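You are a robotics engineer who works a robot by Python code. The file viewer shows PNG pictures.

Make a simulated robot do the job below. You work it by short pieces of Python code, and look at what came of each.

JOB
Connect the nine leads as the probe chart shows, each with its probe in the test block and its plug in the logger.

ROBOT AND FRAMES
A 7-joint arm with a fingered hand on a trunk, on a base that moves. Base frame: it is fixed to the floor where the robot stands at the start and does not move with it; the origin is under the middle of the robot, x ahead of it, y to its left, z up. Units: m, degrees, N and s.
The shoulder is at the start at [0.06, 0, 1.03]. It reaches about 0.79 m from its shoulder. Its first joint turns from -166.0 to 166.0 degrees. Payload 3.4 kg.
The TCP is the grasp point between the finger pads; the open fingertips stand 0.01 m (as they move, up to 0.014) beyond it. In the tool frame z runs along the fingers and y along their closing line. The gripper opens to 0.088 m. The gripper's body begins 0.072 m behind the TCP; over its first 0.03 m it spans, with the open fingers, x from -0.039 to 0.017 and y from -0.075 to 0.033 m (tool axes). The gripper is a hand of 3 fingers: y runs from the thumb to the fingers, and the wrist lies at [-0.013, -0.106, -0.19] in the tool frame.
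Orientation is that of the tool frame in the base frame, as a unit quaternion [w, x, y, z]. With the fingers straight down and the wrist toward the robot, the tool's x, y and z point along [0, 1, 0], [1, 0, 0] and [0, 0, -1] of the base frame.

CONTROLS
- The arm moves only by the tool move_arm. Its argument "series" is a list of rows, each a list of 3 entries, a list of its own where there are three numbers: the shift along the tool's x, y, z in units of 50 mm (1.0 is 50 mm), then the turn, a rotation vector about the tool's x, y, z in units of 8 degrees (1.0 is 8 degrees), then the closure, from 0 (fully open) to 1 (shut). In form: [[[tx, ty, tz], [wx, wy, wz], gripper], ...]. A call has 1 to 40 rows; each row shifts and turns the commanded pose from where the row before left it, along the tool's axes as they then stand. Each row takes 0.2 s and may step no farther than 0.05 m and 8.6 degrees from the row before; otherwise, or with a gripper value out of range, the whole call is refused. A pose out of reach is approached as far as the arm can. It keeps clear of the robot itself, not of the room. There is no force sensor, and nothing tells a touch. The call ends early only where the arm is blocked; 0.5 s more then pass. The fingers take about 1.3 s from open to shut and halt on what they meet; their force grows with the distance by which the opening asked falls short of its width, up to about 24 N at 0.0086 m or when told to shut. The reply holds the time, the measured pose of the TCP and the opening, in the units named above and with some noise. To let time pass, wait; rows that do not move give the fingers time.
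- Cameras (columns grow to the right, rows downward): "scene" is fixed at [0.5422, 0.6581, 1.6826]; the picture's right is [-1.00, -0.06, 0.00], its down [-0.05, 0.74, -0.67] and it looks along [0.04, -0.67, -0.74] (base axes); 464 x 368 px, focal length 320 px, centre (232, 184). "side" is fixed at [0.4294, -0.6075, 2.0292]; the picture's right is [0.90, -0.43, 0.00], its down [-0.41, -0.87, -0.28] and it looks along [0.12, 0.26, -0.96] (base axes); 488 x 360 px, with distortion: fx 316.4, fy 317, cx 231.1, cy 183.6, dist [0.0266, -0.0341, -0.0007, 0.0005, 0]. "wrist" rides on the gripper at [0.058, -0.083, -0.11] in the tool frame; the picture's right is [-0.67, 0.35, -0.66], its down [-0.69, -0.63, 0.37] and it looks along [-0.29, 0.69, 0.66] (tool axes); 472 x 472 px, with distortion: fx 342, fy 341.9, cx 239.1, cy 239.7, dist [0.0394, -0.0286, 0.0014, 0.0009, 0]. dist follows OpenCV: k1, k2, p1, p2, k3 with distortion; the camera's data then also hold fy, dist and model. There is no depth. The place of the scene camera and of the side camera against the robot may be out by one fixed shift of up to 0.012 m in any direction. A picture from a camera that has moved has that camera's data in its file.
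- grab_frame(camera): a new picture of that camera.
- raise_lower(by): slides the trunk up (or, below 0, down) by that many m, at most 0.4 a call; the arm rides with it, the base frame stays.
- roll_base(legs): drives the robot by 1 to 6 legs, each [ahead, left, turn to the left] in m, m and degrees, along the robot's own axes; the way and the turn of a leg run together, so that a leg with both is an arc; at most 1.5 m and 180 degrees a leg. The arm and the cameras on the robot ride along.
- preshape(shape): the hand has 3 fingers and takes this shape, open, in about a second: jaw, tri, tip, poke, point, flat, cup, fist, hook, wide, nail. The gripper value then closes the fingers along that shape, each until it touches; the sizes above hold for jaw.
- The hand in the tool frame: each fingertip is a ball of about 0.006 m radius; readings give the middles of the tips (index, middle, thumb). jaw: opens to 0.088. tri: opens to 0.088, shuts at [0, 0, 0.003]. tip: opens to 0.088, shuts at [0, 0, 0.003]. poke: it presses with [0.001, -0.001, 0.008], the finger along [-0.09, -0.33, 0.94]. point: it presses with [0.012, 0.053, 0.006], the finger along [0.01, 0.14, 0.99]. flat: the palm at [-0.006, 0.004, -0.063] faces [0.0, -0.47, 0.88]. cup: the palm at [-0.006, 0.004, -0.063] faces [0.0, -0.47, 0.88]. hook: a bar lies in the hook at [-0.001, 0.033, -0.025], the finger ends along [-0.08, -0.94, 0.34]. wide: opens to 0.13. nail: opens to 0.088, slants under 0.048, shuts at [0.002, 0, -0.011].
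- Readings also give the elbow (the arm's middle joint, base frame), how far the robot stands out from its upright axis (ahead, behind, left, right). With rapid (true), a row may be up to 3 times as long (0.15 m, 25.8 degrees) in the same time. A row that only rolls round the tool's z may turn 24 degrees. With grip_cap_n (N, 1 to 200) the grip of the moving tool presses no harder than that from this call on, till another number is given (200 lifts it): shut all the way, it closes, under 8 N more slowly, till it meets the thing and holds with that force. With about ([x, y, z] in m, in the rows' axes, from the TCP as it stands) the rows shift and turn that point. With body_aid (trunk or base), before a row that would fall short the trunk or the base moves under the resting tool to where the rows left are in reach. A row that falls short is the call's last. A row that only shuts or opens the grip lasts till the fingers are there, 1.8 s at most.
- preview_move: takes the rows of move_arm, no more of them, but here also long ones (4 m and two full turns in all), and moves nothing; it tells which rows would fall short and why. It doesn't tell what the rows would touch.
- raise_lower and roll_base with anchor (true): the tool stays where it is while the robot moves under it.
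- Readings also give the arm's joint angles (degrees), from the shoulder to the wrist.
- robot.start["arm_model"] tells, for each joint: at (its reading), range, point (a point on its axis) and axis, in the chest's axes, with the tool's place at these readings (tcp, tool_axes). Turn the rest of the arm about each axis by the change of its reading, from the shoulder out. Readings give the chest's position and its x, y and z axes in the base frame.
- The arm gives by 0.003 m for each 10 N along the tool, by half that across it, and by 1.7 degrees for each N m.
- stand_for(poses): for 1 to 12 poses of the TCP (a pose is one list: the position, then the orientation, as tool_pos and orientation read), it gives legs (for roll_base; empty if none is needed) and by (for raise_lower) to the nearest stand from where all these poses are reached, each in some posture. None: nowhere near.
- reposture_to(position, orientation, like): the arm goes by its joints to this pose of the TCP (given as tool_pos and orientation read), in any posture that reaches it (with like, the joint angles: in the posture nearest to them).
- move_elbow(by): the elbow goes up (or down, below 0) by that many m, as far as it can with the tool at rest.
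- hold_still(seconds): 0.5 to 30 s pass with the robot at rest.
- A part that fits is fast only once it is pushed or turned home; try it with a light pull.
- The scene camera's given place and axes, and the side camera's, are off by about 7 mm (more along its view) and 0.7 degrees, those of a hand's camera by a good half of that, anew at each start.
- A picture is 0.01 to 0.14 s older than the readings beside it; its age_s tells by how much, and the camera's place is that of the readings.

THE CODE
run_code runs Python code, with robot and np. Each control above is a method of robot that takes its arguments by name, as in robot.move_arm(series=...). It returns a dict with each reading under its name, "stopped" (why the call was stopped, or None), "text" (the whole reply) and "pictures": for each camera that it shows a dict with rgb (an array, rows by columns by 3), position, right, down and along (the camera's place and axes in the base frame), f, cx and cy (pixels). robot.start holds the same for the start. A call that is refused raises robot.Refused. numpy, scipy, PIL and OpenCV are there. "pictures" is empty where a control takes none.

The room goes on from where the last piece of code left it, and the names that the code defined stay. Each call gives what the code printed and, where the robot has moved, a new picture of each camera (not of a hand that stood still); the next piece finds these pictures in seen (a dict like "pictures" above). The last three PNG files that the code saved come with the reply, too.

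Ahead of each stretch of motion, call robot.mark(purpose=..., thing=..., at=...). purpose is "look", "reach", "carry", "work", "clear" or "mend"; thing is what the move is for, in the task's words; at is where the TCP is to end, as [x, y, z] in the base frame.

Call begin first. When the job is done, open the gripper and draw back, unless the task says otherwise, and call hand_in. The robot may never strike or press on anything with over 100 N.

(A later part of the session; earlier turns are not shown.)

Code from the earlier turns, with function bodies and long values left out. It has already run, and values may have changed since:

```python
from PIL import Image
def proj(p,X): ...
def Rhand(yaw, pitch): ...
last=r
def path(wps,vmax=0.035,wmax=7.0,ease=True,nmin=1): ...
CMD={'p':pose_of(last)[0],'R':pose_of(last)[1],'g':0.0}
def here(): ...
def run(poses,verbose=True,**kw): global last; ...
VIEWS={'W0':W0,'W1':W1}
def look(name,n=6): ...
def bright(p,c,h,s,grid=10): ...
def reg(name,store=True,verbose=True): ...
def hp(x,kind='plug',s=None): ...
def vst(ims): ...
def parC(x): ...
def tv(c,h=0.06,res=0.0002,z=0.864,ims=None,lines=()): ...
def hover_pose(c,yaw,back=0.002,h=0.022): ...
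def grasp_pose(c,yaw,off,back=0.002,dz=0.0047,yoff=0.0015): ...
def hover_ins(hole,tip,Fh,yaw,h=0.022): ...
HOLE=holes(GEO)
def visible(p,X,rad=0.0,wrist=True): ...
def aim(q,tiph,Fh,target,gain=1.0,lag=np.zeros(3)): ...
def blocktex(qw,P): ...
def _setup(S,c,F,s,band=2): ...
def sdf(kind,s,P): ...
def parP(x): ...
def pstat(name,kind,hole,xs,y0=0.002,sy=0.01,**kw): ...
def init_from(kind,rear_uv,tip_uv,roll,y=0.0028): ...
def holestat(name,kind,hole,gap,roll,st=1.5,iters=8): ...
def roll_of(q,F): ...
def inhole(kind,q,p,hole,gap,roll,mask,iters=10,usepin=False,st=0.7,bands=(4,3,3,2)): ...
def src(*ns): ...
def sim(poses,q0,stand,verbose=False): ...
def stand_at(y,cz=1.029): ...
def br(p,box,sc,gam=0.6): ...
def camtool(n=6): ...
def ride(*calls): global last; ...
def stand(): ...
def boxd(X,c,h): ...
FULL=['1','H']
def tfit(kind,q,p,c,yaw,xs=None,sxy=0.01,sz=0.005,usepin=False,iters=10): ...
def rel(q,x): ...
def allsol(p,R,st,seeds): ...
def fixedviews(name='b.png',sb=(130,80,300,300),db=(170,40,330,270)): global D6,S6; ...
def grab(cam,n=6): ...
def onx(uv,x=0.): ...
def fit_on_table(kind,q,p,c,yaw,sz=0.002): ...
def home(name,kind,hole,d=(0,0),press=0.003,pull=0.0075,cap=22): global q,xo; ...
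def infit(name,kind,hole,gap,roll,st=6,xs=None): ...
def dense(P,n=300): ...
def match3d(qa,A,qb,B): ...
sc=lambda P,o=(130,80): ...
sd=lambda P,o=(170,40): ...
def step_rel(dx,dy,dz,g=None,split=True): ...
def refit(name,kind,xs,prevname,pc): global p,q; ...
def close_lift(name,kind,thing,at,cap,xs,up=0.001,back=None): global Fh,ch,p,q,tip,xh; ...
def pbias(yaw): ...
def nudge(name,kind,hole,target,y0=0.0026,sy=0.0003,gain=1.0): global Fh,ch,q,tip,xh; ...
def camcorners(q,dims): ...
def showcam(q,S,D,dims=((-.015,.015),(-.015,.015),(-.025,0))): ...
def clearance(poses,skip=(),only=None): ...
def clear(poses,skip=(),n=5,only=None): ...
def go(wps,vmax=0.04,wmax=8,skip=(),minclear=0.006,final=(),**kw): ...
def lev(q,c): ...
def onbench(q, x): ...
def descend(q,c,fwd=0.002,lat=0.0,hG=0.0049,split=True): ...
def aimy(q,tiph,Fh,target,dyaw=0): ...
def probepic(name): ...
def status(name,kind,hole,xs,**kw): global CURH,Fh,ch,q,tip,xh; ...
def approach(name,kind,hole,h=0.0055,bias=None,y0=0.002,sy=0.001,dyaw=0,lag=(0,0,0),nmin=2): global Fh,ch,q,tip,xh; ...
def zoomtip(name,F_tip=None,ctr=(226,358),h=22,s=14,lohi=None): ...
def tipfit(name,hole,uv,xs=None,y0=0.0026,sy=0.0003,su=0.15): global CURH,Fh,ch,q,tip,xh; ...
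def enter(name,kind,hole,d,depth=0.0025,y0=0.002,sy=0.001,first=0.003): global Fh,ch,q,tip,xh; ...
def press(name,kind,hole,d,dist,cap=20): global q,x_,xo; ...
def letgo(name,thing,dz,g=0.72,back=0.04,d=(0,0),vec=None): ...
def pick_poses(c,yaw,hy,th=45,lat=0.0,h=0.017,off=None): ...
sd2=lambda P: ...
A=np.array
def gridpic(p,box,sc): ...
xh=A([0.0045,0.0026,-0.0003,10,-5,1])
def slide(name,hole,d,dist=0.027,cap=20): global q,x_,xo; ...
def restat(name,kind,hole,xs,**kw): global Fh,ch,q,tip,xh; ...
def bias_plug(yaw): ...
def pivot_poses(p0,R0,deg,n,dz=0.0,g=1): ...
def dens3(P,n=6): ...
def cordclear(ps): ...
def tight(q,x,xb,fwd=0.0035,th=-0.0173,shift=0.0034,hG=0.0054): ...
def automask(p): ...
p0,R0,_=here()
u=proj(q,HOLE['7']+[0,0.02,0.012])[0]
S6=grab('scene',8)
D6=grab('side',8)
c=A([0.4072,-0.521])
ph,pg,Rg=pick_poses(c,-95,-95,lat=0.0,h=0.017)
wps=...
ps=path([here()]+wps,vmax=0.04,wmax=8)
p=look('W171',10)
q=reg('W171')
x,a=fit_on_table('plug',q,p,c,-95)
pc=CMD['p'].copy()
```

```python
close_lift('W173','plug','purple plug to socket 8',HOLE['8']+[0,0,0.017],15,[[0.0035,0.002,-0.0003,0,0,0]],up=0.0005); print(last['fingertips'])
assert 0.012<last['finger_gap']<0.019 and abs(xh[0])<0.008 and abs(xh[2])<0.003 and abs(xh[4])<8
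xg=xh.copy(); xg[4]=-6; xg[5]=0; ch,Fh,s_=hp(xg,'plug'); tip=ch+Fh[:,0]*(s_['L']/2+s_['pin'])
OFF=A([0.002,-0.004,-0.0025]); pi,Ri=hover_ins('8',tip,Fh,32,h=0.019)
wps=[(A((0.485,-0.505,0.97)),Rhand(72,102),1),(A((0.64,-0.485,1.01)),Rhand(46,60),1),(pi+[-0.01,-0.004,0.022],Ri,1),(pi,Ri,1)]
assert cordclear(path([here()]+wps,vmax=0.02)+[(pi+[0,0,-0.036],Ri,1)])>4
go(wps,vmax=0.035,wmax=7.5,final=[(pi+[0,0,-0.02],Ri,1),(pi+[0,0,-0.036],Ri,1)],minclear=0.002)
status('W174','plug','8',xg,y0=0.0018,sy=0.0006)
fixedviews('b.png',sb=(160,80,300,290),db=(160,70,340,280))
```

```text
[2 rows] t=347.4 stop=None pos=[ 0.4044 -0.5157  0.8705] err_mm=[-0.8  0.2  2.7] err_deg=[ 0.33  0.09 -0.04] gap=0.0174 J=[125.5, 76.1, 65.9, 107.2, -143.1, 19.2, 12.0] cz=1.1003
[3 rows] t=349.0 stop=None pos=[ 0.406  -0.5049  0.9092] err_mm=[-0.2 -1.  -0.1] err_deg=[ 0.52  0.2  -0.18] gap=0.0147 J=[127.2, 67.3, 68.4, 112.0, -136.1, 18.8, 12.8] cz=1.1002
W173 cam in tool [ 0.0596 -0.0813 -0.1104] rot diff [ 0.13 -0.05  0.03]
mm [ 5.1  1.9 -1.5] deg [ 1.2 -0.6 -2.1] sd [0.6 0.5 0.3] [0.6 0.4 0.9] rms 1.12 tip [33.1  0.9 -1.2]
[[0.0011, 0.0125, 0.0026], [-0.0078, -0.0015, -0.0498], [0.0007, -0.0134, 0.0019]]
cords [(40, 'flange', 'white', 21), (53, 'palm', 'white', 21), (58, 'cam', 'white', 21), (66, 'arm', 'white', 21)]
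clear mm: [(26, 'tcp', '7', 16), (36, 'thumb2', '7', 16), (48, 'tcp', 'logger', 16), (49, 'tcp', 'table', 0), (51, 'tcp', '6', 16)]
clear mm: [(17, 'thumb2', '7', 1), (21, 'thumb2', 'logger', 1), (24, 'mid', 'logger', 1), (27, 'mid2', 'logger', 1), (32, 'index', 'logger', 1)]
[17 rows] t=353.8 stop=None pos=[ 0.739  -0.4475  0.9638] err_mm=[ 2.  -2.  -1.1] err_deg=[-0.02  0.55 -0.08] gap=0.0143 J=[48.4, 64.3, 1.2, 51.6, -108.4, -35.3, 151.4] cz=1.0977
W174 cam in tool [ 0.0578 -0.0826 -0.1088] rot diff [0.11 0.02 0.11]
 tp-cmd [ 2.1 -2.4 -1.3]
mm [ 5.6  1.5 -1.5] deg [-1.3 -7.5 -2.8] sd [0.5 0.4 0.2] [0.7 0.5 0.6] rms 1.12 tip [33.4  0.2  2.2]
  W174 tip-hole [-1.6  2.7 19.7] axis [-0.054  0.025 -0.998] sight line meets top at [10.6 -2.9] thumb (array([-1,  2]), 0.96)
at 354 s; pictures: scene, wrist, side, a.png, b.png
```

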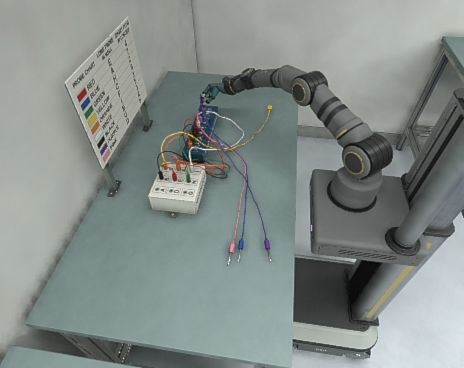

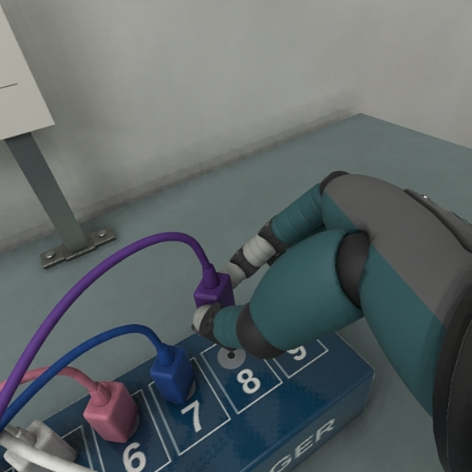

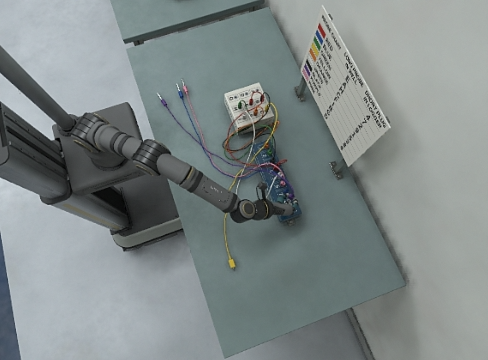

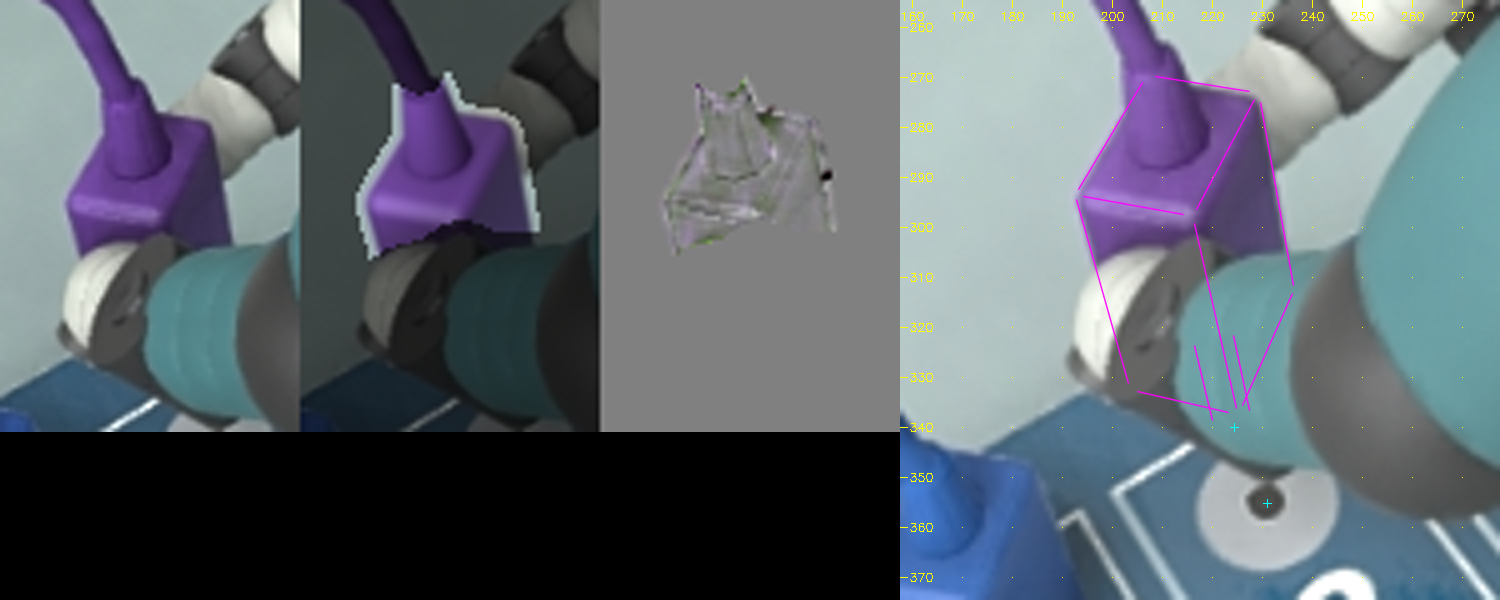

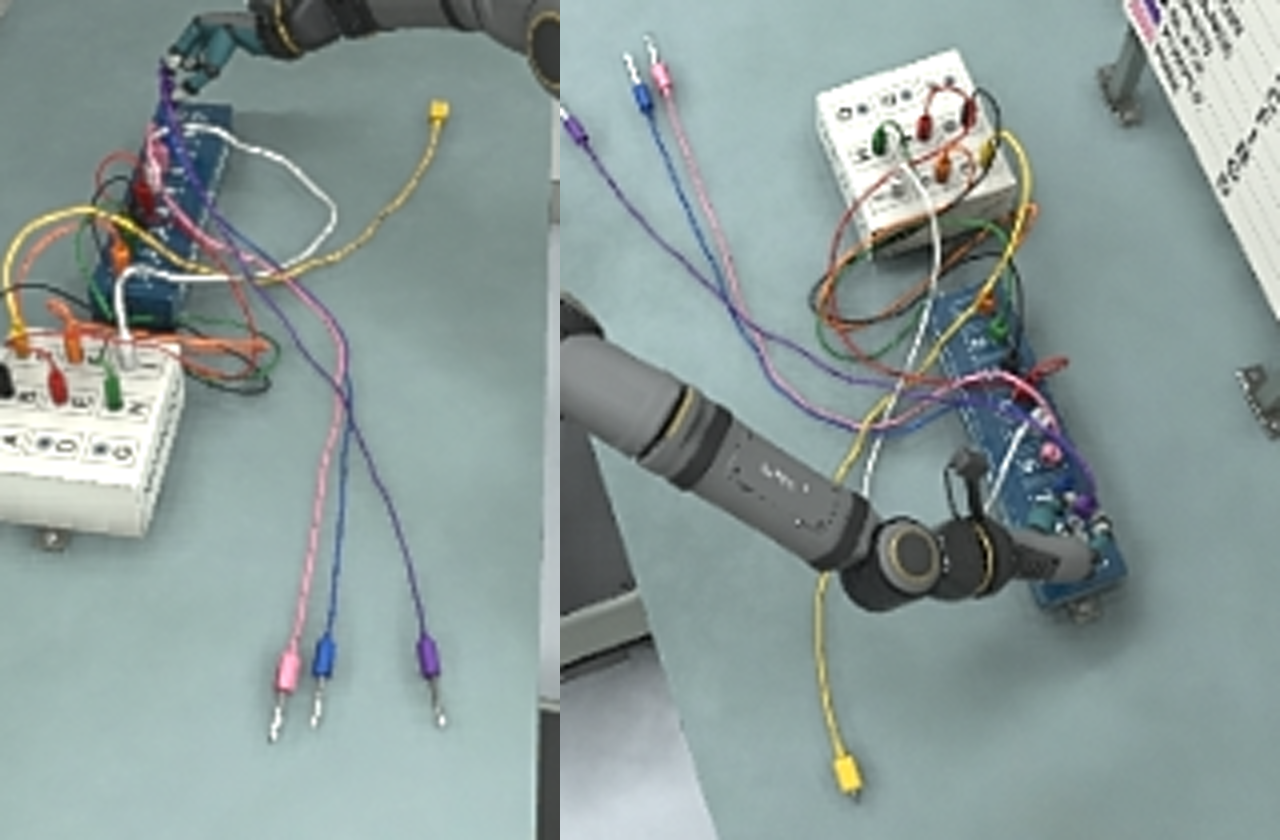

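```python
approach('W175','plug','8',h=0.005,bias=bias_plug(32),y0=0.0018,sy=0.0005,lag=(0,0,0))
```

```text
[2 rows] t=354.6 stop=None pos=[ 0.7364 -0.4487  0.9499] err_mm=[ 0.4 -1.8 -0.1] err_deg=[ 0.28  0.65 -0.08] gap=0.0143 J=[51.3, 66.2, 6.0, 53.3, -102.7, -33.6, 141.1] cz=1.0977
W175 cam in tool [ 0.0553 -0.0814 -0.1074] rot diff [-0.01  0.07  0.01]
 tp-cmd [ 1.5 -2.7 -2. ]
mm [ 5.6  1.6 -1.5] deg [-1.4 -7.3 -2.4] sd [0.4 0.4 0.2] [0.7 0.5 0.6] rms 1.12 tip [33.4  0.5  2.1]
  W175 tip-hole [-1.3  0.1  4.3] axis [ 0.002  0.001 -1.   ] sight line meets top at [ 1.7 -1.3] thumb (array([-1,  2]), 0.95)
at 355 s; pictures: scene, wrist, side, a.png
```

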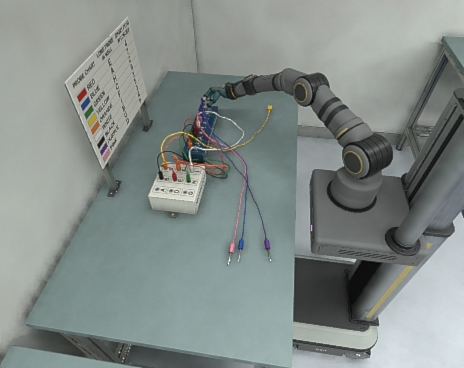

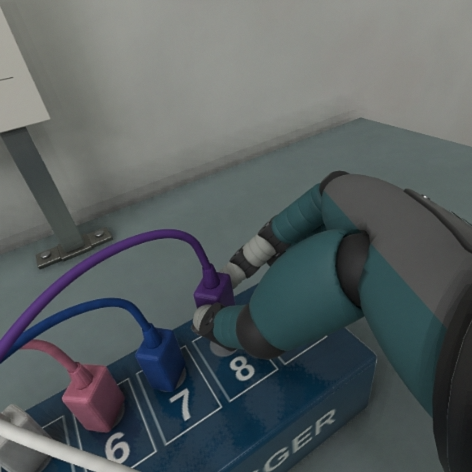

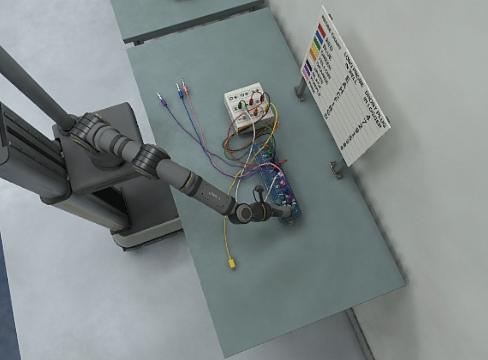

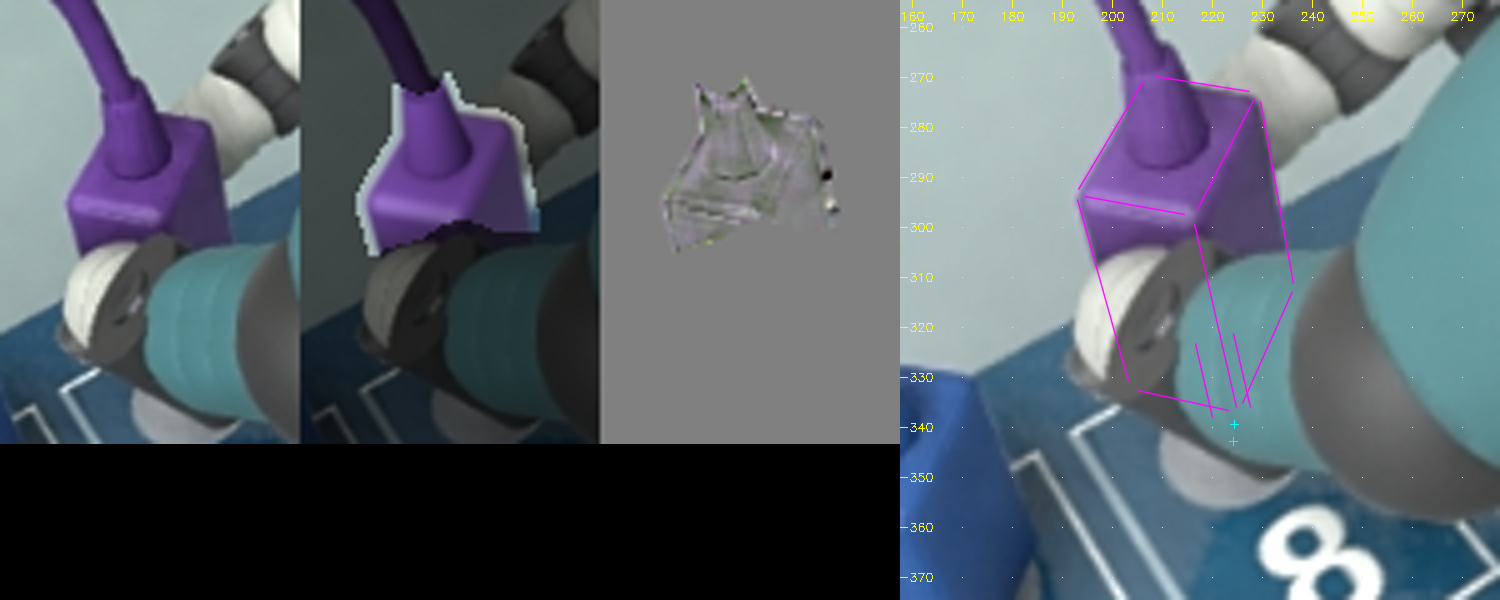

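```python
robot.mark(purpose='work',thing='purple plug into socket 8',at=list(CMD['p']+[0,0,-0.02]))
enter('W176','plug','8',(0.0005,0.0002),depth=0.004,y0=0.0018,sy=0.0005)
```

```text
[3 rows] t=355.7 stop=None pos=[ 0.7378 -0.4478  0.9398] err_mm=[ 1.3 -1.1 -2. ] err_deg=[ 0.42  0.53 -0.01] gap=0.0143 J=[51.3, 67.3, 6.3, 52.8, -102.1, -33.3, 140.0] cz=1.0978
W176 cam in tool [ 0.059  -0.0815 -0.11  ] rot diff [ 0.14  0.2  -0.06]
 tp-cmd [ 1.9 -2.1 -0.9]
mm [ 5.4  1.7 -1.4] deg [-1.  -8.8 -2.8] sd [0.4 0.4 0.2] [0.7 0.5 0.6] rms 1.08 tip [33.1  0.4  2.9]
  W176 tip-hole [-1.1  0.4 -2.7] axis [-0.021 -0.008 -1.   ] sight line meets top at [-2.9  1.3] thumb (array([-1,  2]), 0.95)
at 356 s; pictures: scene, wrist, side, a.png
```

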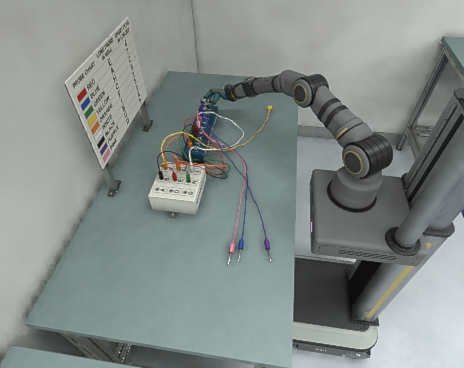

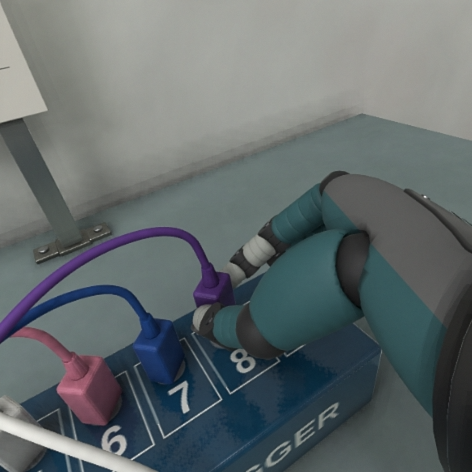

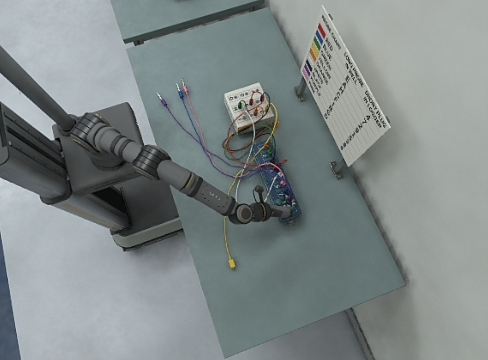

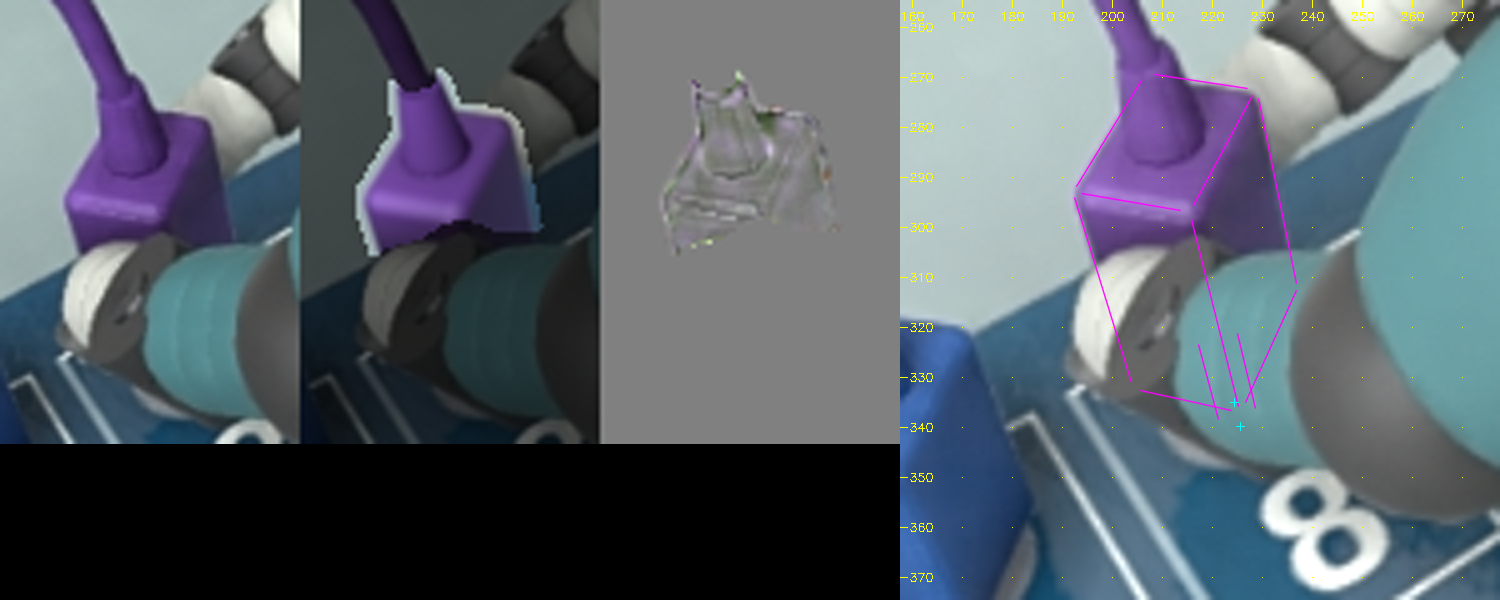

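```python
xo=A([0,0,0.003,roll_of(q,Fh),0,0.]); press('W177','plug','8',(0.0001,0.0011),dist=0.018,cap=24)
```

```text
[3 rows] t=356.9 stop=None pos=[ 0.7368 -0.447   0.9259] err_mm=[ 0.2 -1.4  2.1] err_deg=[ 0.28  0.11 -0.26] gap=0.0127 J=[52.1, 69.3, 7.5, 52.8, -99.9, -32.9, 136.2] cz=1.0977
W177 cam in tool [ 0.056  -0.0827 -0.1101] rot diff [ 0.1  -0.11 -0.09]
 tp-cmd [ 0.1 -2.7  1.2]
  try 2.8 1.22  try 2.8 1.22
 in hole: lateral [-0.1  0.1] gap mm 2.8 +- 0.2 roll,tilt [-143.4   -0.3   -1.3] rms 1.22 centre in F0 [-1.6  3.8 -3.3]
 thumb (array([ 3, -8]), 0.95)
 free tilt: lat [-0.1  0.2] gap 3.1 ang [-143.4   -0.3   -1.6] sd [0.5 0.3 0.5] rms 1.21 centre off axis [-0.8  0.4] in F0 [-2.   3.5 -3.2]
at 357 s; pictures: scene, wrist, side, a.png
```

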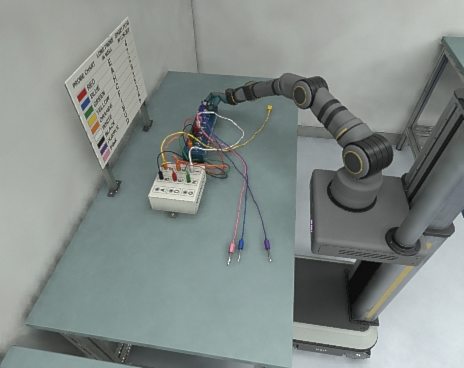

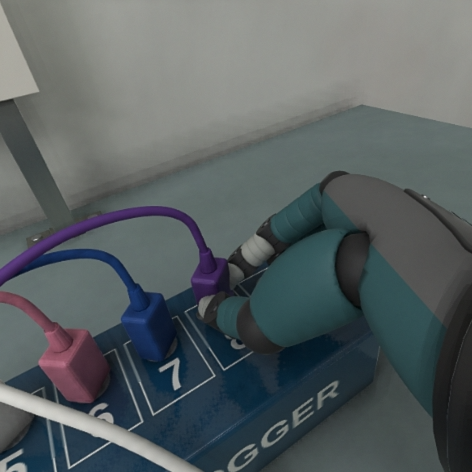

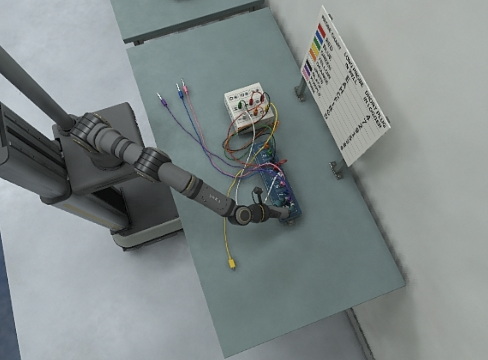

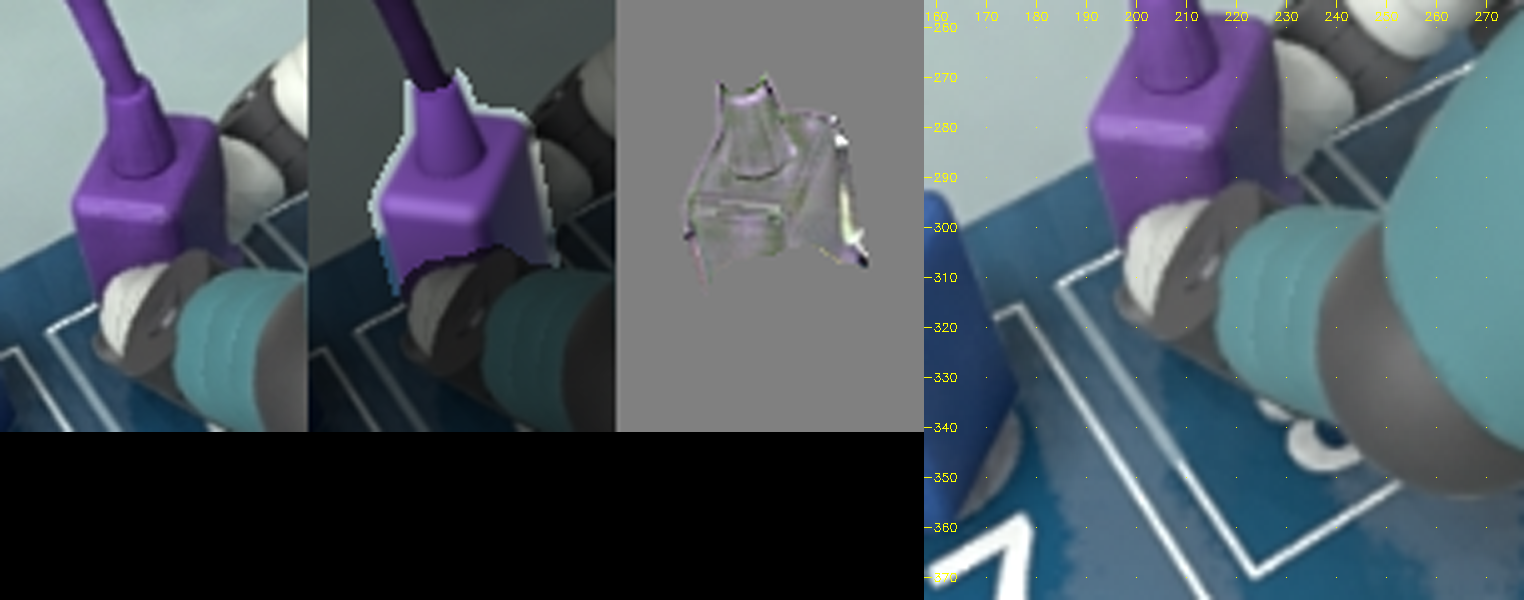

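```python
p0,R0,_=here(); d=A([0.0023,0.0003,0])
run([(p0+d+[0,0,-0.0005],R0,1),(p0+d+[0.0003,0,-0.005],R0,1)],grip_cap_n=24)
q,xo=holestat('W178','plug','8',0.0,xo[3],st=1.0); x_,c_,F_=infit('W178','plug','8',xo[2],xo[3])
```

```text
[2 rows] t=357.9 stop=None pos=[ 0.7376 -0.4473  0.9209] err_mm=[-1.6 -2.   2.1] err_deg=[ 0.16 -0.03 -0.22] gap=0.0121 J=[53.0, 71.1, 10.2, 51.3, -102.2, -31.6, 136.2] cz=1.1012
W178 cam in tool [ 0.0589 -0.0823 -0.1105] rot diff [ 0.06 -0.05  0.15]
 tp-cmd [-0.8 -2.9  2.6]
  try 0.2 1.13  try 0.2 1.13
 in hole: lateral [0.1 0.2] gap mm 0.2 +- 0.2 roll,tilt [-144.5   -0.5    1.5] rms 1.13 centre in F0 [-2.7  3.3 -2.8]
 thumb (array([  3, -10]), 0.94)
 free tilt: lat [-0.1  0.2] gap 0.1 ang [-144.4   -0.3    1.8] sd [0.6 0.3 0.5] rms 1.13 centre off axis [0.6 0.3] in F0 [-2.6  3.4 -2.8]
at 358 s; pictures: scene, wrist, side, a.png
```

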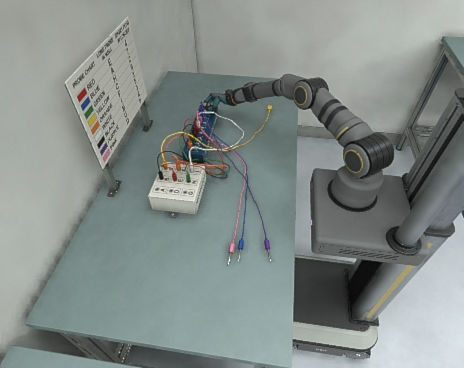

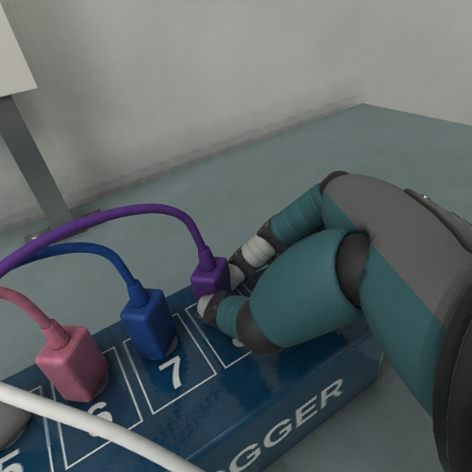

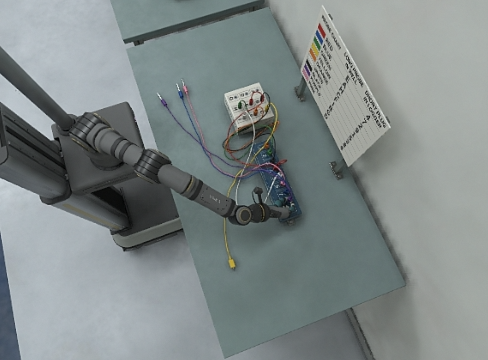

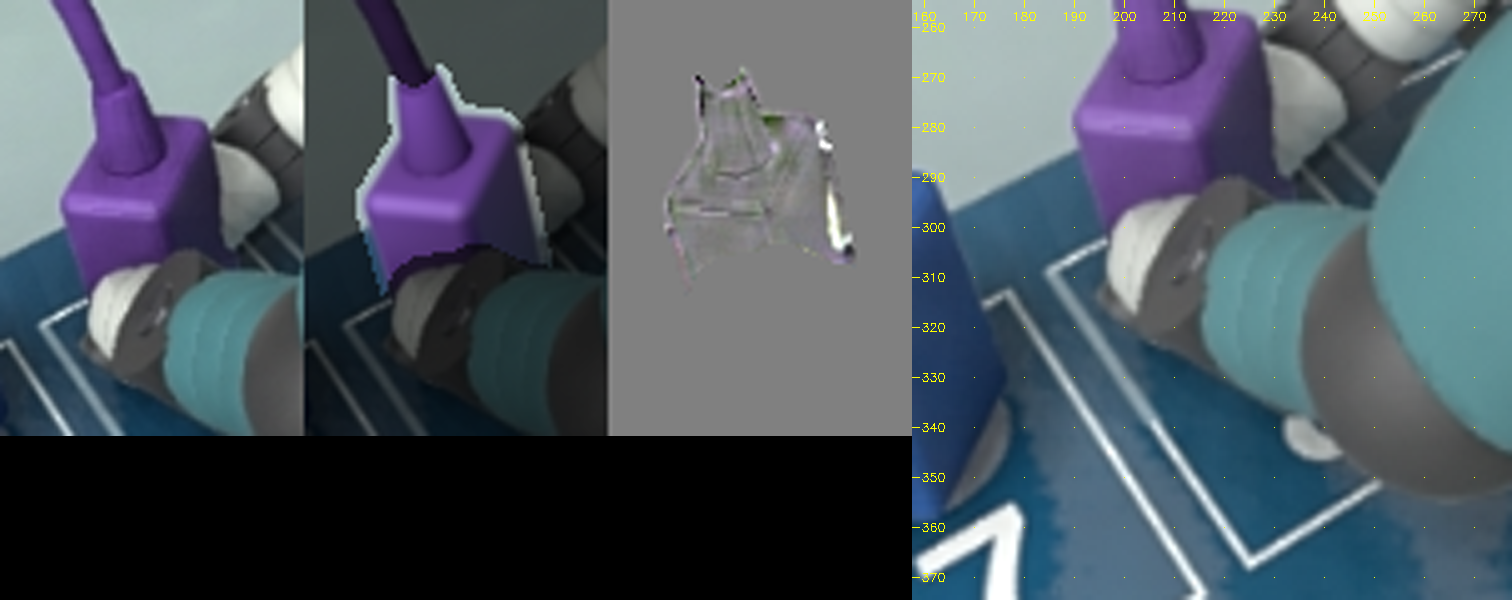

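```python
q=letgo('W179','purple plug',0.0068,g=0.72,vec=(-0.03,-0.03,0.053),d=(-0.002,-0.0008)); FULL.append('8')
x_,c_,F_=infit('W179','plug','8',0.0,-144.4,st=1.0); infit('W179','plug','7',0.0,-142,st=1.0)
u=proj(q,HOLE['8']+[0,0.02,0.012])[0]; Image.fromarray(bright(VIEWS['W179'],u,90,6)).save('a.png')
fixedviews('b.png',sb=(160,80,300,290),db=(160,70,340,280))
Image.fromarray(tv((0.47,-0.54),h=0.06,res=0.0002,z=0.866,ims=(S6,D6))).save('c.png')
```

```text
[6 rows] t=360.4 stop=None pos=[ 0.7073 -0.4781  0.9754] err_mm=[ 0.1 -2.  -3.2] err_deg=[ 0.35  0.41 -0.07] gap=0.0261 J=[54.7, 65.4, 4.3, 50.4, -106.7, -38.7, 145.7] cz=1.1003
W179 cam in tool [ 0.0578 -0.0826 -0.1092] rot diff [0.05 0.05 0.1 ]
W179 reg 9 feats {} d [ 0.3  0.6 -0. ] [ 0.   -0.01 -0.05] sd [0.3 0.1 0.4] tp-cmd [ 1.1 -1.6 -3.7]
 free tilt: lat [-0.2  0.1] gap -0.1 ang [-146.5   -0.7    1.2] sd [0.8 0.2 0.5] rms 1.09 centre off axis [0.3 0.4] in F0 [ 55.7  -8.3 -36.1]
 free tilt: lat [-0.2  0.2] gap -0.1 ang [-142.8   -0.2    1.3] sd [0.7 0.2 0.5] rms 1.21 centre off axis [0.3 0.3] in F0 [ 57.2 -33.8 -55.3]
at 360 s; pictures: scene, wrist, side, a.png, b.png, c.png
```

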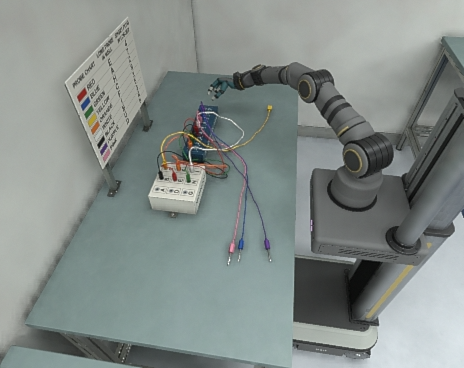

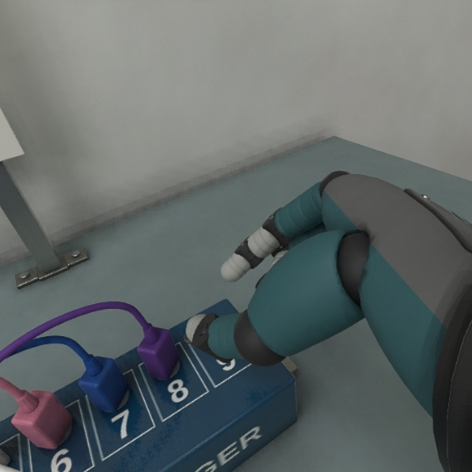

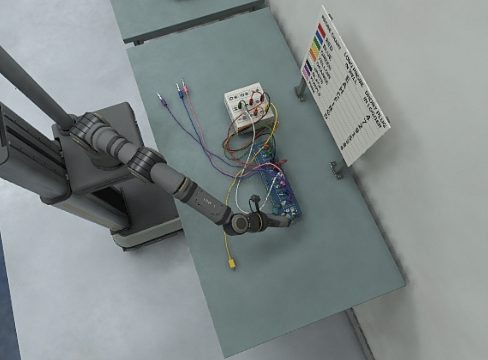

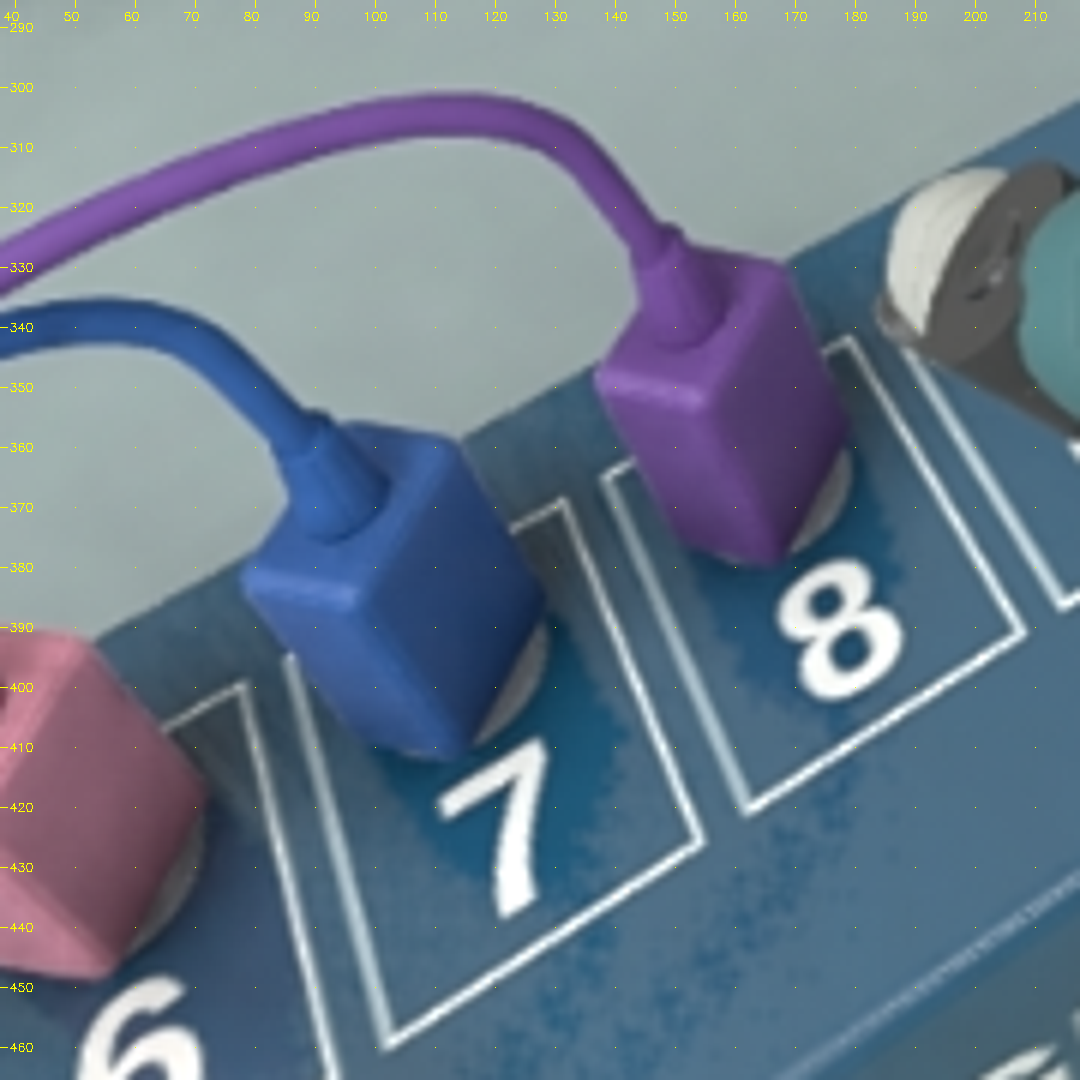

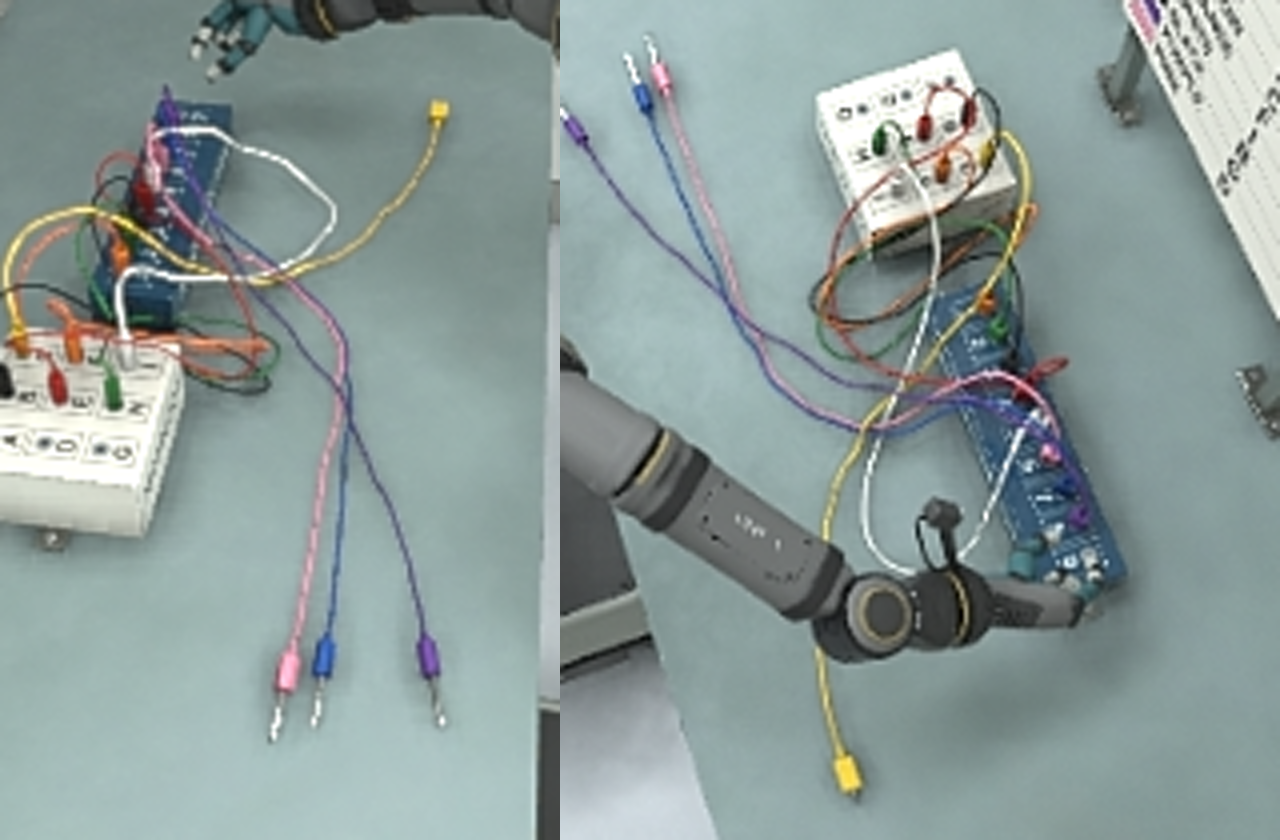

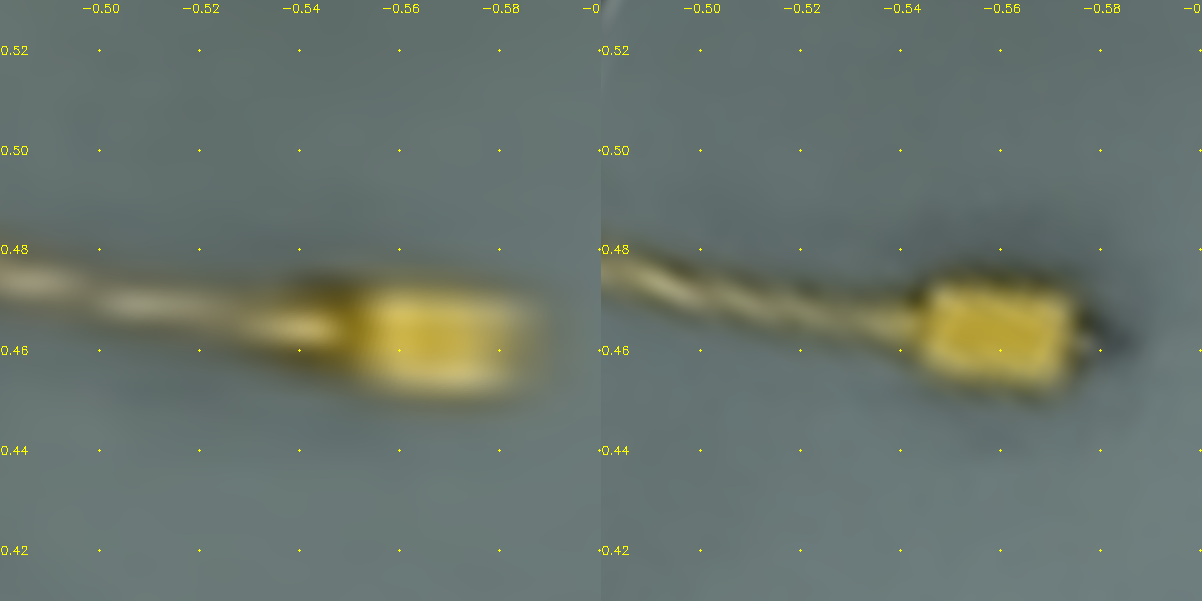

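```python
fixedviews('b.png')
Image.fromarray(tv((0.58,-0.42),0.25,0.0006,0.864,ims=(S6,D6))).save('c.png')
Image.fromarray(tv((0.47,-0.55),0.06,0.0002,0.866,ims=(S6,D6))).save('a.png')
```

```text
at 360 s; pictures: b.png, c.png, a.png
```

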